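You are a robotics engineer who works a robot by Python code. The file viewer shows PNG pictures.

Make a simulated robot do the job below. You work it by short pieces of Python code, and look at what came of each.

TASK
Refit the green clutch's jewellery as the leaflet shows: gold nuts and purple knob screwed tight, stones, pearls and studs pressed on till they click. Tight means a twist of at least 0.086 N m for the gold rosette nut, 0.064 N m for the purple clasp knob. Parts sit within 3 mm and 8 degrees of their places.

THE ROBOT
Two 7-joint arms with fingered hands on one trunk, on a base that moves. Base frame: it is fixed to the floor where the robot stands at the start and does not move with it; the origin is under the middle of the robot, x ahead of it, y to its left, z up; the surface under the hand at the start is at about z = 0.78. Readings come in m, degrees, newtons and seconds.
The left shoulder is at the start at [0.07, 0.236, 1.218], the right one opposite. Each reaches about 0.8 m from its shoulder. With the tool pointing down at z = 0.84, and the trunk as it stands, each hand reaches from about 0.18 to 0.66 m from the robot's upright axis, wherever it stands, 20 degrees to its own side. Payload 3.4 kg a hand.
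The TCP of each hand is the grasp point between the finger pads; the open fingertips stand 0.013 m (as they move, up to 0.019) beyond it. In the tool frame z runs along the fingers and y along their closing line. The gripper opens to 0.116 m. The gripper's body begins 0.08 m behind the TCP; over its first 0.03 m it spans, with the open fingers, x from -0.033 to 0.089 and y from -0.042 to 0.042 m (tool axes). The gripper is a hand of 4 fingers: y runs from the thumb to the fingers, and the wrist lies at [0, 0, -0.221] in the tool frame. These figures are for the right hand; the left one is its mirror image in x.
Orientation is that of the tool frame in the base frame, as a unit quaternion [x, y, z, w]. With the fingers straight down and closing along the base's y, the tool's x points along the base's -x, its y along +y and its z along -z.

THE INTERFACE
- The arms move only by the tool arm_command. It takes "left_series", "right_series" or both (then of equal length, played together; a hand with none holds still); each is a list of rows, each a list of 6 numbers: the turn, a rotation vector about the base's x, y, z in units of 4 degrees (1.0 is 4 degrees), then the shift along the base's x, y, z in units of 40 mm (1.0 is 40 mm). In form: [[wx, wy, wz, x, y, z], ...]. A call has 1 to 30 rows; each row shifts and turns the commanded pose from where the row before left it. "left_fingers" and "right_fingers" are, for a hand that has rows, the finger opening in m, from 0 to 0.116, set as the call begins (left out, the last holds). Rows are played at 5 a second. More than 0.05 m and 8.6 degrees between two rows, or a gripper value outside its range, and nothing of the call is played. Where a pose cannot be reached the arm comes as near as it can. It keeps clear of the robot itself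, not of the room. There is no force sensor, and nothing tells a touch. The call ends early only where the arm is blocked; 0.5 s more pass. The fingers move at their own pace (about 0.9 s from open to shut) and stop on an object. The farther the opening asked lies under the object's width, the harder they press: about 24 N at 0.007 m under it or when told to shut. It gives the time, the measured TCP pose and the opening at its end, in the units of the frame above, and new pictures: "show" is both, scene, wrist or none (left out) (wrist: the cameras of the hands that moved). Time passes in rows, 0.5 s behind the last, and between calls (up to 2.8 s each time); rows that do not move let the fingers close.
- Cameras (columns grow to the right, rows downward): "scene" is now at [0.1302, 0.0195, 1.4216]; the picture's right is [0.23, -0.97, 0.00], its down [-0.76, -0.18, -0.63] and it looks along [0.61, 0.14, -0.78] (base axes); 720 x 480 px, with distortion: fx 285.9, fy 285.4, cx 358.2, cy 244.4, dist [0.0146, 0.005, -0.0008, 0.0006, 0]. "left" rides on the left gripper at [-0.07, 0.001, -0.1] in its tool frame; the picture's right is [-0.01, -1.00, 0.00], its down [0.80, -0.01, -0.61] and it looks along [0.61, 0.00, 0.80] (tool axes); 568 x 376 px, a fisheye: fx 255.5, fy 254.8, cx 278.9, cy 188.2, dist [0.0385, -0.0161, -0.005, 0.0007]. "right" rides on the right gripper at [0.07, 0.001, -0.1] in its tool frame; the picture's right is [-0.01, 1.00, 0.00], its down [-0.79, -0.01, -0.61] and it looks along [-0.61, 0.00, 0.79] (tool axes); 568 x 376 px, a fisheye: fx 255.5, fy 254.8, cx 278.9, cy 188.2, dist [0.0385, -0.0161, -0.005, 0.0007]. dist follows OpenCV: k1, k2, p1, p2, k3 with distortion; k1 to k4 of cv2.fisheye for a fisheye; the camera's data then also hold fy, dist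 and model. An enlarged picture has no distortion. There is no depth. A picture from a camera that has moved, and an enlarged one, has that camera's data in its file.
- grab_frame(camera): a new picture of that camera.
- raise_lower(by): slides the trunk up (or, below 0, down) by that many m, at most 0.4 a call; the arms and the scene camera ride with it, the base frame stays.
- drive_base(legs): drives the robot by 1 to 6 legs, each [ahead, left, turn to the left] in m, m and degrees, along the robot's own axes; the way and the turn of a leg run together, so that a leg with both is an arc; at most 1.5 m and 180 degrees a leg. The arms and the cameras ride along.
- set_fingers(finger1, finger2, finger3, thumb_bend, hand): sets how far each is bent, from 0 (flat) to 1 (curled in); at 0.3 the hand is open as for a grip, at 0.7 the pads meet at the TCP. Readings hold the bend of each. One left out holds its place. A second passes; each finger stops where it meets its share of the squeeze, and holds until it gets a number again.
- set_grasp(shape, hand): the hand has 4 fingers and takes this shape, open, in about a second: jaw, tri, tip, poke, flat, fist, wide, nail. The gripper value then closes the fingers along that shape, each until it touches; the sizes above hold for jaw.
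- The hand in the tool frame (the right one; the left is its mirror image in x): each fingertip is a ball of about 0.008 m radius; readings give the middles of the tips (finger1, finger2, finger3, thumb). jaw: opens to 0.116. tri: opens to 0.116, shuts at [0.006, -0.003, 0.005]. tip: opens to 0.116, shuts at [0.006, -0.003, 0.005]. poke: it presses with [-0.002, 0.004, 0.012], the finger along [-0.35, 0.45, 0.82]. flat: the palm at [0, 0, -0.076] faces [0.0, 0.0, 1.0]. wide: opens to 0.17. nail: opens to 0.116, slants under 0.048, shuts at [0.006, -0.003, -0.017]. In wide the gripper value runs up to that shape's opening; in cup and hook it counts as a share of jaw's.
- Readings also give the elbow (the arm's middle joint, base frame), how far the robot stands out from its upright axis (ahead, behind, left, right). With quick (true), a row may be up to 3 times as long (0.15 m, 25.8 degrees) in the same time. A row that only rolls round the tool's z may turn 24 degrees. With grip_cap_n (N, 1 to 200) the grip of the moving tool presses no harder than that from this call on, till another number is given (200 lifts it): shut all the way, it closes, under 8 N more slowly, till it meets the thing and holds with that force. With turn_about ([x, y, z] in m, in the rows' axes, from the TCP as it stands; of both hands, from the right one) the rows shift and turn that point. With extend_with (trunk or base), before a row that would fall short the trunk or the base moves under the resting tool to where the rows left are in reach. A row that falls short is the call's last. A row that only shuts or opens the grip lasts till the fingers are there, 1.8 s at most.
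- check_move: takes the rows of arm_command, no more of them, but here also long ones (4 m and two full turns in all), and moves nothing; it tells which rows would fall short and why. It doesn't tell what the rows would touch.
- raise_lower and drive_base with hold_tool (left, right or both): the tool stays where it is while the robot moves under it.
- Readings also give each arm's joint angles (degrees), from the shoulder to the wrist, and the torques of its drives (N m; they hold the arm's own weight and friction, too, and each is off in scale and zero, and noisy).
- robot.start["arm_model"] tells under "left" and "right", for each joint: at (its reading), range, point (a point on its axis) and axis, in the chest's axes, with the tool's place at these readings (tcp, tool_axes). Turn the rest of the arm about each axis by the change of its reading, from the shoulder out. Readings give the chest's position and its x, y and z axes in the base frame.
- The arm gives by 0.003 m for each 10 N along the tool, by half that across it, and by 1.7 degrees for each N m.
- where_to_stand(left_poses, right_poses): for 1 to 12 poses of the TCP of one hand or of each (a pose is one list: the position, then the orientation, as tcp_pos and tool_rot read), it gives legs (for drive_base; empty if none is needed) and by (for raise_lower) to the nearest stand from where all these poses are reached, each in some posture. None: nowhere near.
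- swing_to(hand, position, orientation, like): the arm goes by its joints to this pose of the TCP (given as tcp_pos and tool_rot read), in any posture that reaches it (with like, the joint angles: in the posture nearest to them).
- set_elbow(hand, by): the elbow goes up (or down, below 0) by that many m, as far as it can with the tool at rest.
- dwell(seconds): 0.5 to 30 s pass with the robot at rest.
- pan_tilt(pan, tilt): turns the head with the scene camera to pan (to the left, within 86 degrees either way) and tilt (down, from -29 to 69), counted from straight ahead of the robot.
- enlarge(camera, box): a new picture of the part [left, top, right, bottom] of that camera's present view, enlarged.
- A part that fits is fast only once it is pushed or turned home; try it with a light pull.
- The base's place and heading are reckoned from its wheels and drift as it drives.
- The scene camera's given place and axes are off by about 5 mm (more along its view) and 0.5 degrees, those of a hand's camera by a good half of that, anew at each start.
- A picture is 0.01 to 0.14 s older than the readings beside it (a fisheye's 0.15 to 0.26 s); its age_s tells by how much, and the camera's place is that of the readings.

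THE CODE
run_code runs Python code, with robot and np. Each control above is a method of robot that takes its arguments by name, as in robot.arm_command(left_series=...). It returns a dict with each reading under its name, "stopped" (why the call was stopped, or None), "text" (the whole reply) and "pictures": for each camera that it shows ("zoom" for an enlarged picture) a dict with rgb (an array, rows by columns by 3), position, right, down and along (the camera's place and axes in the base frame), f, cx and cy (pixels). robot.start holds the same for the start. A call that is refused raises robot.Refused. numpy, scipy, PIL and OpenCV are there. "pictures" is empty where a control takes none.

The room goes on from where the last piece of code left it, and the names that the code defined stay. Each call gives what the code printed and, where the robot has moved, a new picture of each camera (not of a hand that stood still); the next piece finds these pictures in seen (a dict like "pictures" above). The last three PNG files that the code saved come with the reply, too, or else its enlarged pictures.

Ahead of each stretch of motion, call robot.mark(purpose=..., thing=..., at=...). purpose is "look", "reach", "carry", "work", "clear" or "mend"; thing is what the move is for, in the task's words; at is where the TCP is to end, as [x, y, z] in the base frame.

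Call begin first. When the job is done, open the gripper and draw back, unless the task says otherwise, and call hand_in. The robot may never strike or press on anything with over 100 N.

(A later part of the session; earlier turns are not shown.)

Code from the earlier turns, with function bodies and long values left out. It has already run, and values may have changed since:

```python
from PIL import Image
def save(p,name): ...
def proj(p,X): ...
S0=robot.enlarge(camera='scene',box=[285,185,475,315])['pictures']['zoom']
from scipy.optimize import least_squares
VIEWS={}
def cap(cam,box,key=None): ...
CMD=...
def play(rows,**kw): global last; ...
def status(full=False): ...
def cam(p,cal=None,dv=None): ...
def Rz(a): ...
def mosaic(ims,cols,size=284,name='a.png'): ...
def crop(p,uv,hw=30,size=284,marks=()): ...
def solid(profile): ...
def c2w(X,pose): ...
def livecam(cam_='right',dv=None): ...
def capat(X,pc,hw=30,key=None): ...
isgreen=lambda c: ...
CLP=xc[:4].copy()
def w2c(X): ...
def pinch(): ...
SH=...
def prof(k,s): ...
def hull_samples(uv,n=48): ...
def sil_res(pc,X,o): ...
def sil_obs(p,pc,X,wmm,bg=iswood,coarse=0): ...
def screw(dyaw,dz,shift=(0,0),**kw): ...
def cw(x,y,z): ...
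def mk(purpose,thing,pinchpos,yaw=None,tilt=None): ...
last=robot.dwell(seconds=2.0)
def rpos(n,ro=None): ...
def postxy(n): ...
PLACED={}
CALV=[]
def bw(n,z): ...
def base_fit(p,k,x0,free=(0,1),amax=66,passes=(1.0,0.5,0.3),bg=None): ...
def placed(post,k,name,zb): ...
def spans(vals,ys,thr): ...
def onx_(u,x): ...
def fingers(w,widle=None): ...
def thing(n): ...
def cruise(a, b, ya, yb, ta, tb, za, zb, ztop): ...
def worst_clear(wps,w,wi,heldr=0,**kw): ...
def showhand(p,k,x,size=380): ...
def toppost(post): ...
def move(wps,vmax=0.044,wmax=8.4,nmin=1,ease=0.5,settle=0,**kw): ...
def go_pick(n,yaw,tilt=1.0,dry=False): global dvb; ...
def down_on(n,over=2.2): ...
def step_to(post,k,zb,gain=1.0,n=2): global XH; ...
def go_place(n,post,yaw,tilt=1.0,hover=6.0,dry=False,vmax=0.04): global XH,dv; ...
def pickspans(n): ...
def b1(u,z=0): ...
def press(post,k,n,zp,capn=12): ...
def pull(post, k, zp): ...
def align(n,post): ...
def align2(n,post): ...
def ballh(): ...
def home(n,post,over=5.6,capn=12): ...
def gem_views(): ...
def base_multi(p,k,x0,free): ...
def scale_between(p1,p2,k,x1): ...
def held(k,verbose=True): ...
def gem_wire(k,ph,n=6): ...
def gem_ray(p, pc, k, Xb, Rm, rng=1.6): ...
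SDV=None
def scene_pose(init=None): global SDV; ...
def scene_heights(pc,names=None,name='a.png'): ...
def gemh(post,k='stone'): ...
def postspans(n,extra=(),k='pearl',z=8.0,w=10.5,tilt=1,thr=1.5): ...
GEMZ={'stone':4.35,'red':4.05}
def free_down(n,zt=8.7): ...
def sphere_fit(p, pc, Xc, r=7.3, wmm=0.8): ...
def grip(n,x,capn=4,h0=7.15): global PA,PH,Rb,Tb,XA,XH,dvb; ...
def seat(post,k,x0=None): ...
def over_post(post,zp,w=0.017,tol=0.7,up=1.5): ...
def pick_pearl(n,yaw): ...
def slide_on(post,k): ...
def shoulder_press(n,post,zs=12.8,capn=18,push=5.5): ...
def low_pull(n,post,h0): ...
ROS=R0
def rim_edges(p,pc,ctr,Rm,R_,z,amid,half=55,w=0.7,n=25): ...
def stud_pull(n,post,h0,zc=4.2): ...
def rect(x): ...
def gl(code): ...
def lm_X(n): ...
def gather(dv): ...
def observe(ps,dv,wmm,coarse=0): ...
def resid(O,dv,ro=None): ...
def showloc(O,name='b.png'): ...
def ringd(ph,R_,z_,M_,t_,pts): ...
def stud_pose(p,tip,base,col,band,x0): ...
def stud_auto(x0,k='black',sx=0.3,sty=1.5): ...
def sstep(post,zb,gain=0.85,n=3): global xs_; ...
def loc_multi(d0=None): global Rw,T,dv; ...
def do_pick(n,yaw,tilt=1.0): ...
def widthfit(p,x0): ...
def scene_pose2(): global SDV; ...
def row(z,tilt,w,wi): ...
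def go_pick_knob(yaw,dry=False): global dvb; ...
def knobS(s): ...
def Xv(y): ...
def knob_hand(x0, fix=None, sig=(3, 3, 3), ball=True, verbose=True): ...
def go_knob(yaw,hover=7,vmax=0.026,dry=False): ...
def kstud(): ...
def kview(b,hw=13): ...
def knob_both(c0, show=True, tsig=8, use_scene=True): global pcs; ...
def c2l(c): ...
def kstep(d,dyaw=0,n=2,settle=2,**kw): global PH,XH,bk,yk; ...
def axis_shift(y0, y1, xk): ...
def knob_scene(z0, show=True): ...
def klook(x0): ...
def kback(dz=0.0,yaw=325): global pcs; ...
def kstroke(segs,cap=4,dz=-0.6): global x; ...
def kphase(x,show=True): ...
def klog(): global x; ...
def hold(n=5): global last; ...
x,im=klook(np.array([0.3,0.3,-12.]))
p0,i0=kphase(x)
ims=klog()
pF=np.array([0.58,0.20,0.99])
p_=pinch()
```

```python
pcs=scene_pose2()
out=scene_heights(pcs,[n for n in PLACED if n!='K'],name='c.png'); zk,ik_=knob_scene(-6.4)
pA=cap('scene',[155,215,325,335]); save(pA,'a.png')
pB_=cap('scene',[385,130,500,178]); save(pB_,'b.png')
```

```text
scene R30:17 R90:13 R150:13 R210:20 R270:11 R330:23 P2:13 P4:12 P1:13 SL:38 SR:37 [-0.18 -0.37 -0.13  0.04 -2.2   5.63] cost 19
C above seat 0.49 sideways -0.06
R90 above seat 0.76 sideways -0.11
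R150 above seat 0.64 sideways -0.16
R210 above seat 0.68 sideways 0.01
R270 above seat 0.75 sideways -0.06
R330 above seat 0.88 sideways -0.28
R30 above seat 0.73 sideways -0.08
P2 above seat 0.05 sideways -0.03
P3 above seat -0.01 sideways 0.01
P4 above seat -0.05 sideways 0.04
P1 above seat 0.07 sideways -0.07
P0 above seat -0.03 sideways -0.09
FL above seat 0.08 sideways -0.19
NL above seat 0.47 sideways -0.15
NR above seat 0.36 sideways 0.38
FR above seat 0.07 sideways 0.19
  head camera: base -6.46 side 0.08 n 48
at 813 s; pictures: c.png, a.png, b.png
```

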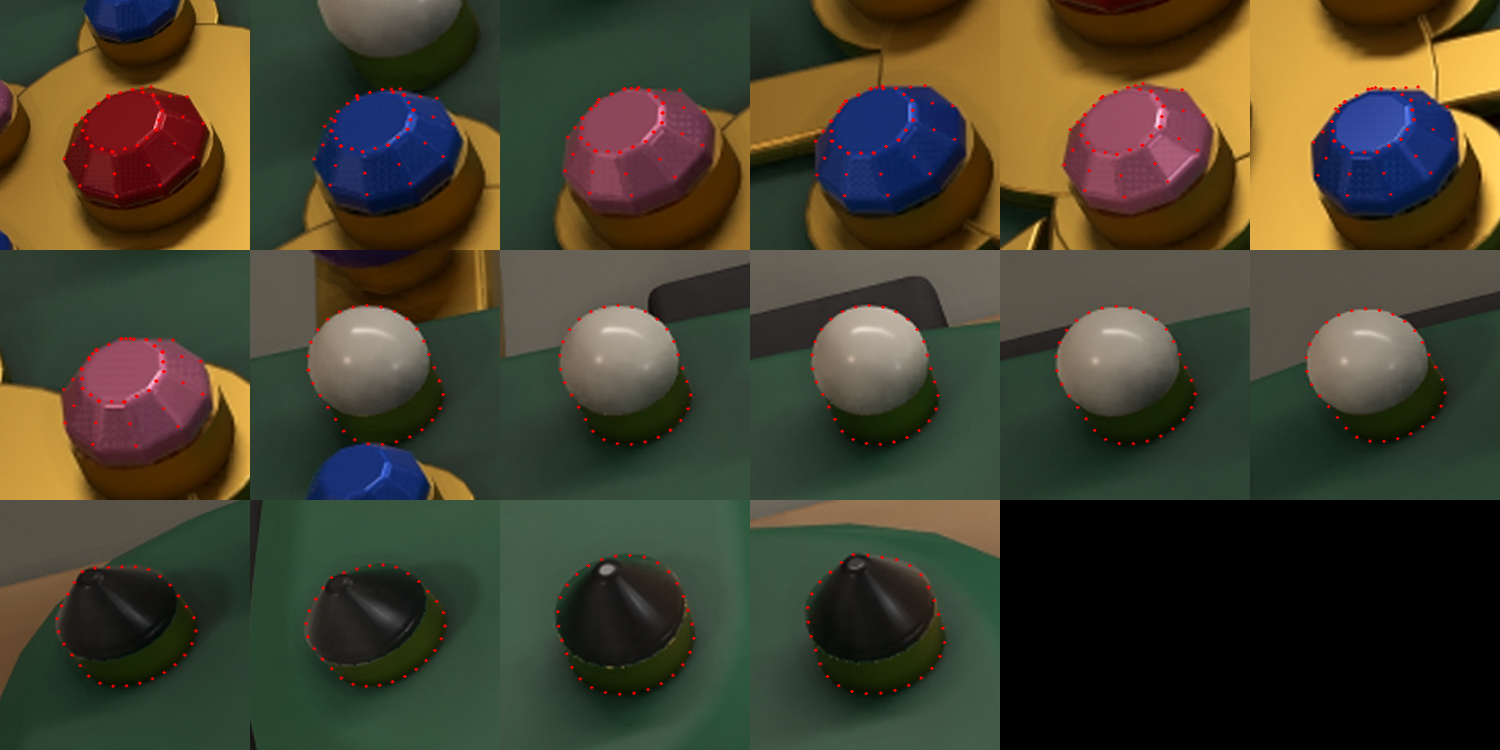

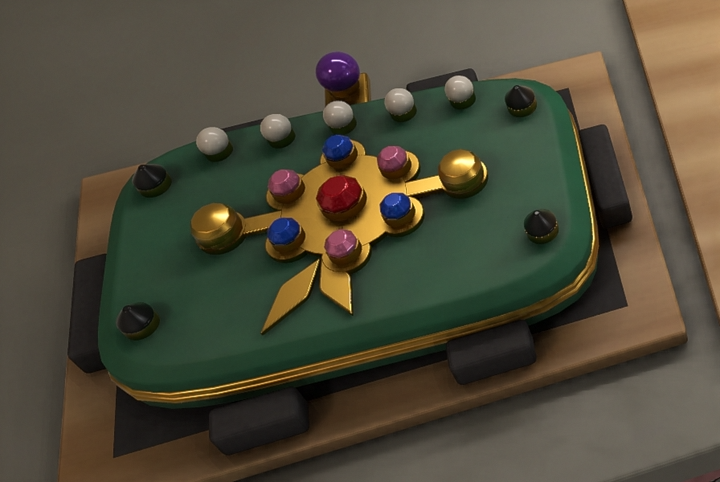

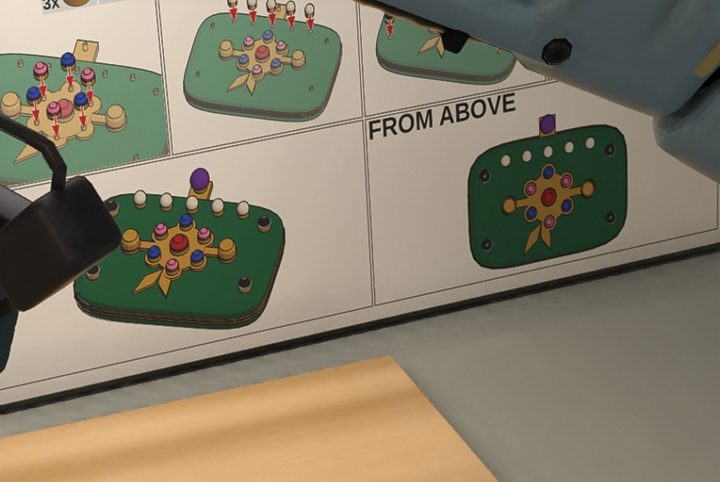

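```python
print(len(CALV),[[(o['t'],o['n']) for o in O if o['t']=='petal'] for O,d in CALV]);print(list(VIEWS)[:60]);print(ROS,GEMZ)
ims=[]
for O,d in CALV:
    for o in O:
        if o['t']=='petal' and len(ims)<18:
            q=cam(o['p'],None,d);uv=proj(q,c2w(np.r_[rpos(o['n']),3.83]*1e-3+solid([(2.56,0),(2.56,3.67),(1.3,5.17)]),CLP))
            ims.append(crop(o['p'],uv.mean(0),np.ptp(uv,axis=0).max()*1.3,250,marks=hull_samples(uv,16)[0]))
mosaic(ims,6,250)
```

```text
8 [[('petal', 'R30'), ('petal', 'R90'), ('petal', 'R150'), ('petal', 'R210'), ('petal', 'R270'), ('petal', 'R330')], [('petal', 'R30'), ('petal', 'R150'), ('petal', 'R270'), ('petal', 'R330')], [('petal', 'R30'), ('petal', 'R150'), ('petal', 'R270'), ('petal', 'R330')], [('petal', 'R30'), ('petal', 'R150'), ('petal', 'R270'), ('petal', 'R330')], [('petal', 'R30'), ('petal', 'R90'), ('petal', 'R150'), ('petal', 'R210'), ('petal', 'R270'), ('petal', 'R330')], [('petal', 'R30'), ('petal', 'R90'), ('petal', 'R150'), ('petal', 'R210'), ('petal', 'R330')], [('petal', 'R30'), ('petal', 'R150'), ('petal', 'R210'), ('petal', 'R330')], [('petal', 'R30'), ('petal', 'R90'), ('petal', 'R210'), ('petal', 'R270')]]
['C1', 'B1', 'B2', 'r0a', 'r0b', 'r0c', 'r1a', 'r1b', 'r1c', 'r2a', 'r2b', 'r3a', 'r3b', 'r3c', 'f3', 'r4', 'r5', 'r6', 'r7', 'r8', 'r9', 'r10', 'r11', 'r12', 'r13', 'r13b', 'r13c', 'r14', 'c14a', 'c14b', 'c14c', 'cs14', 'r15', 'c15a', 'c15b', 'c15c', 'cs15', 'z15P0', 'z15P1', 'z15P2', 'z15P3', 'z15P4', 'z15FL', 'z15FR', 'z15SL', 'z15SR', 'r15w', 'r16w', 'r17w', 'r18w', 's18', 'r20', 'n1a', 'n1b', 'b4', 'b3', 'kn', 'n1c', 'n1d', 'n1e']
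[ 0.0046  0.5777 -0.0495 31.0584 11.5059  3.8171] {'stone': 4.35, 'red': 4.05}
at 813 s; pictures: a.png
```

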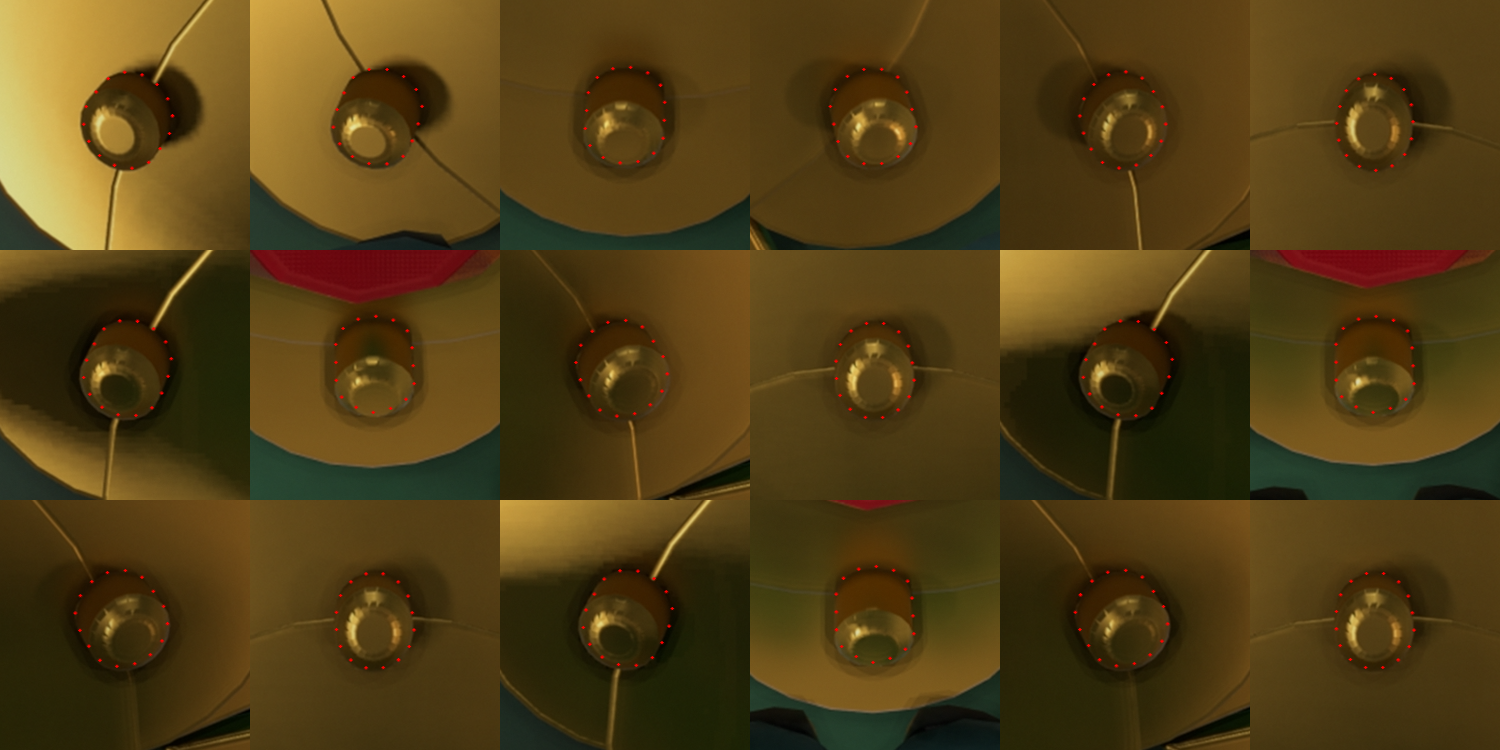

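```python
ims=[];rowsR=[];rowsP=[]
def postov(o,d,xy,z0):
    q=cam(o['p'],None,d);X=c2w(np.r_[xy,z0]*1e-3+solid([(2.56,0),(2.56,3.67),(1.3,5.17)]),CLP);uv=proj(q,X);v=q['position']-X.mean(0);ang=np.degrees(np.arccos(v[2]/np.linalg.norm(v)))
    top=proj(q,c2w(np.r_[xy,z0]*1e-3+solid([(1.3,5.17)]),CLP))[::6]
    pb_=dict(o['p'],rgb=np.clip((o['p']['rgb']/255.)**0.7*300,0,255).astype(np.uint8))
    return ang,crop(pb_,uv.mean(0),np.ptp(uv,axis=0).max()*0.8,300,marks=np.r_[hull_samples(uv,20)[0],top])
for O,d in CALV:
    for o in O:
        if o['t']=='petal':rowsR.append((postov(o,d,rpos(o['n']),3.83),postov(o,d,rpos(o['n']),4.45)[1],o['n']))
        if o['t']=='post':rowsP.append((postov(o,d,postxy(o['n']),0),o['n']))
rowsR.sort(key=lambda r:-r[0][0]);rowsP.sort(key=lambda r:-r[0][0])
print([(round(r[0][0]),r[2]) for r in rowsR[:8]],[(round(r[0][0]),r[1]) for r in rowsP])
selP=sorted(rowsP,key=lambda r:abs(r[0][0]-33))[:5]
mosaic([r[0][1] for r in rowsR[:5]]+[r[1] for r in rowsR[:5]]+[r[0][1] for r in selP],5,300)
```

```text
[(45, 'R150'), (44, 'R150'), (43, 'R150'), (42, 'R150'), (42, 'R210'), (41, 'R90'), (35, 'R150'), (32, 'R90')] [(61, 'FL'), (60, 'FL'), (59, 'FL'), (58, 'FL'), (58, 'P0'), (56, 'P0'), (52, 'FL'), (50, 'P1'), (50, 'NL'), (49, 'P1'), (49, 'NL'), (48, 'FR'), (47, 'FR'), (44, 'P4'), (44, 'P3'), (43, 'FR'), (42, 'P4'), (42, 'P3'), (42, 'FR'), (42, 'FR'), (42, 'P4'), (41, 'P3'), (40, 'P4'), (40, 'P3'), (40, 'P4'), (40, 'P2'), (39, 'FR'), (39, 'P2'), (38, 'P2'), (37, 'P2'), (37, 'FR'), (37, 'P4'), (36, 'P3'), (36, 'P3')]
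at 813 s; pictures: a.png
```

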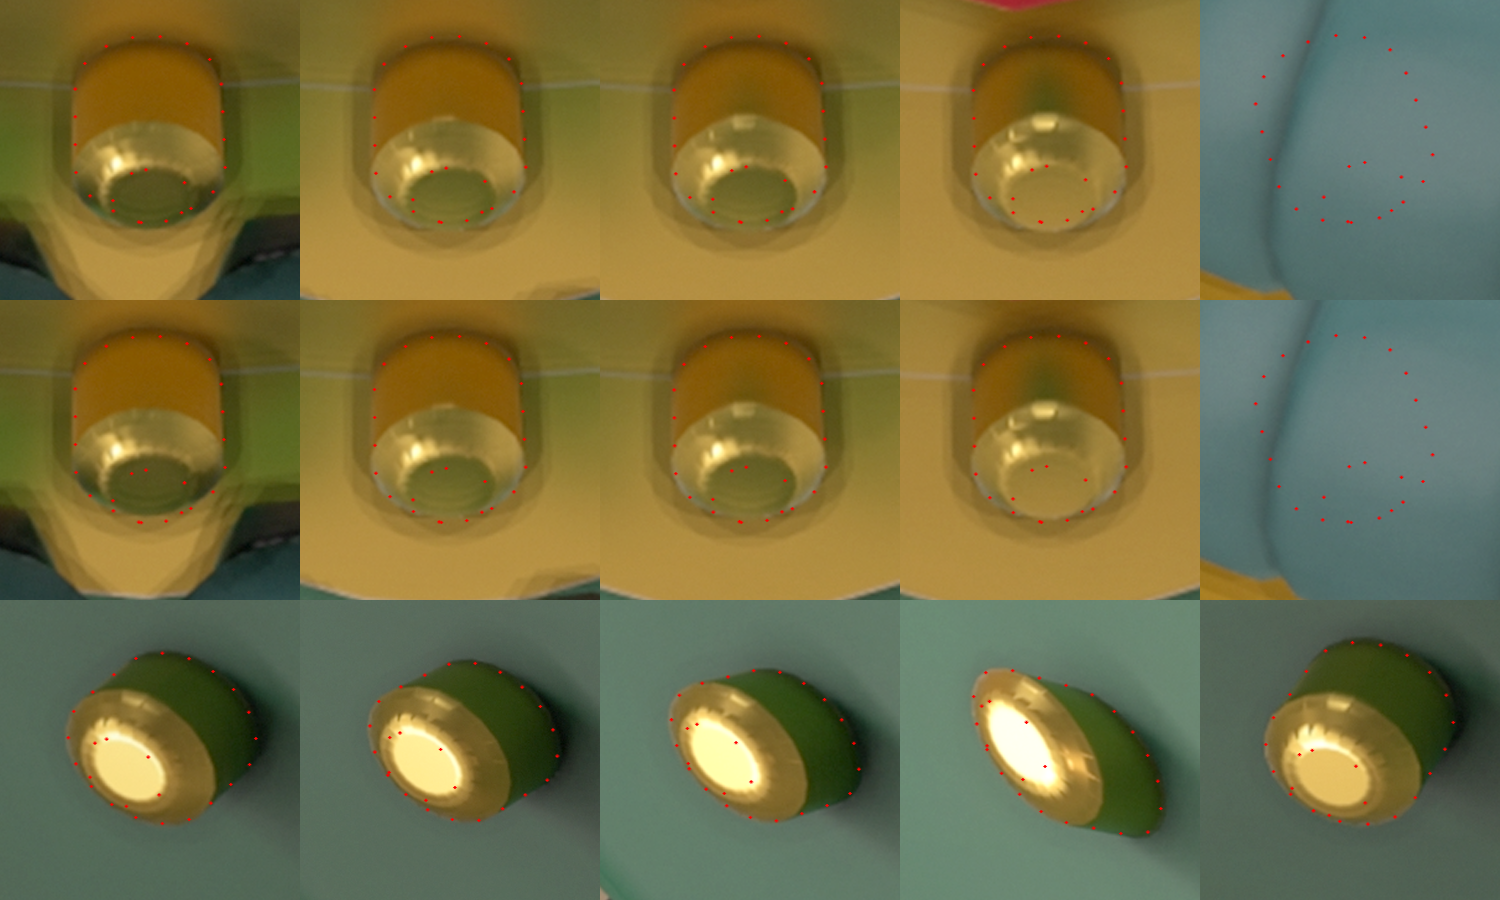

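```python
pcs=cam(livecam('scene'),None,SDV);names=['FL','FR','NL','NR','P0','P1','P2','P3','P4'];OO={}
for n in names:
    k=PLACED[n][0];p=capat(cw(*postxy(n),7),pcs,hw=12);q=cam(p,None,SDV);S_=solid(prof(k,SH[k]));xx=np.zeros(2);Xf=lambda xx:cw(*postxy(n),0)+S_+Rz(CLP[3])@np.r_[xx,0]*1e-3
    for w in(1.2,0.6,0.5):
        o=sil_obs(p,q,Xf(xx),w,bg=isgreen);xx=least_squares(lambda y:sil_res(q,Xf(y),o),xx,loss='soft_l1').x
    OO[n]=(p,proj(q,cw(*(postxy(n)+xx),6))[0]*1.0,xx)
def fitpose(use):
    def f(d):return np.r_[np.concatenate([(proj(cam(OO[n][0],None,d),cw(*postxy(n),6))[0]-OO[n][1])/0.5 for n in use]),(d-SDV)/np.array([.5,.5,.5,5,5,5.])]
    return least_squares(f,SDV).x
for t in['FL','FR','NL','NR']:
    d=fitpose([n for n in names if n!=t]);q=cam(OO[t][0],None,d);v=w2c(q['position'])[0][:2]-postxy(t);e=np.r_[-v[1],v[0]]/np.linalg.norm(v)
    r=least_squares(lambda y:proj(q,cw(*(postxy(t)+e*y[0]),6+y[1]))[0]-OO[t][1],[0,0]).x;print(t,'side %.2f height %.2f'%tuple(r))
print(last['robot x, y, heading'],last['left_tcp_pos'],last['right_tcp_pos'],last['right_opening'])
p0_=S0 if isinstance(S0,dict) else None
Image.fromarray(p0_['rgb']).save('a.png')
```

```text
FL side -0.02 height -0.02
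FR side -0.04 height 0.04
NL side 0.08 height -0.06
NR side -0.13 height -0.03
[0.0883, 0.3087, 30.4] [0.2635, 0.7366, 0.9518] [0.5997, 0.2122, 0.9797] 0.0784
at 813 s; pictures: a.png
```

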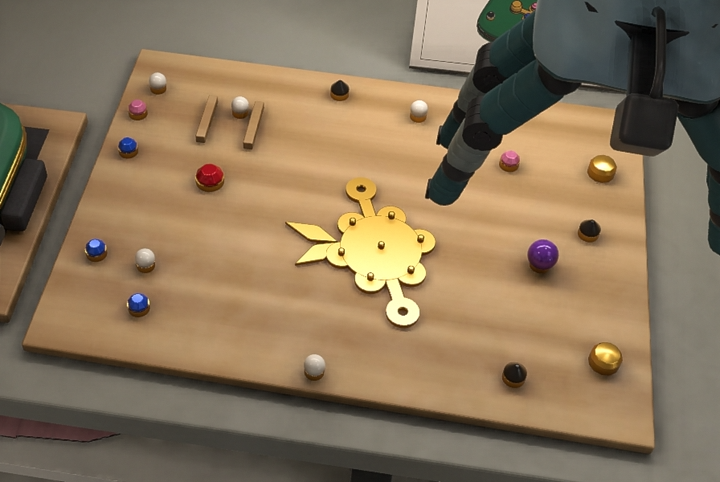

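Request:
hand_in()

```text
Handed in.
```

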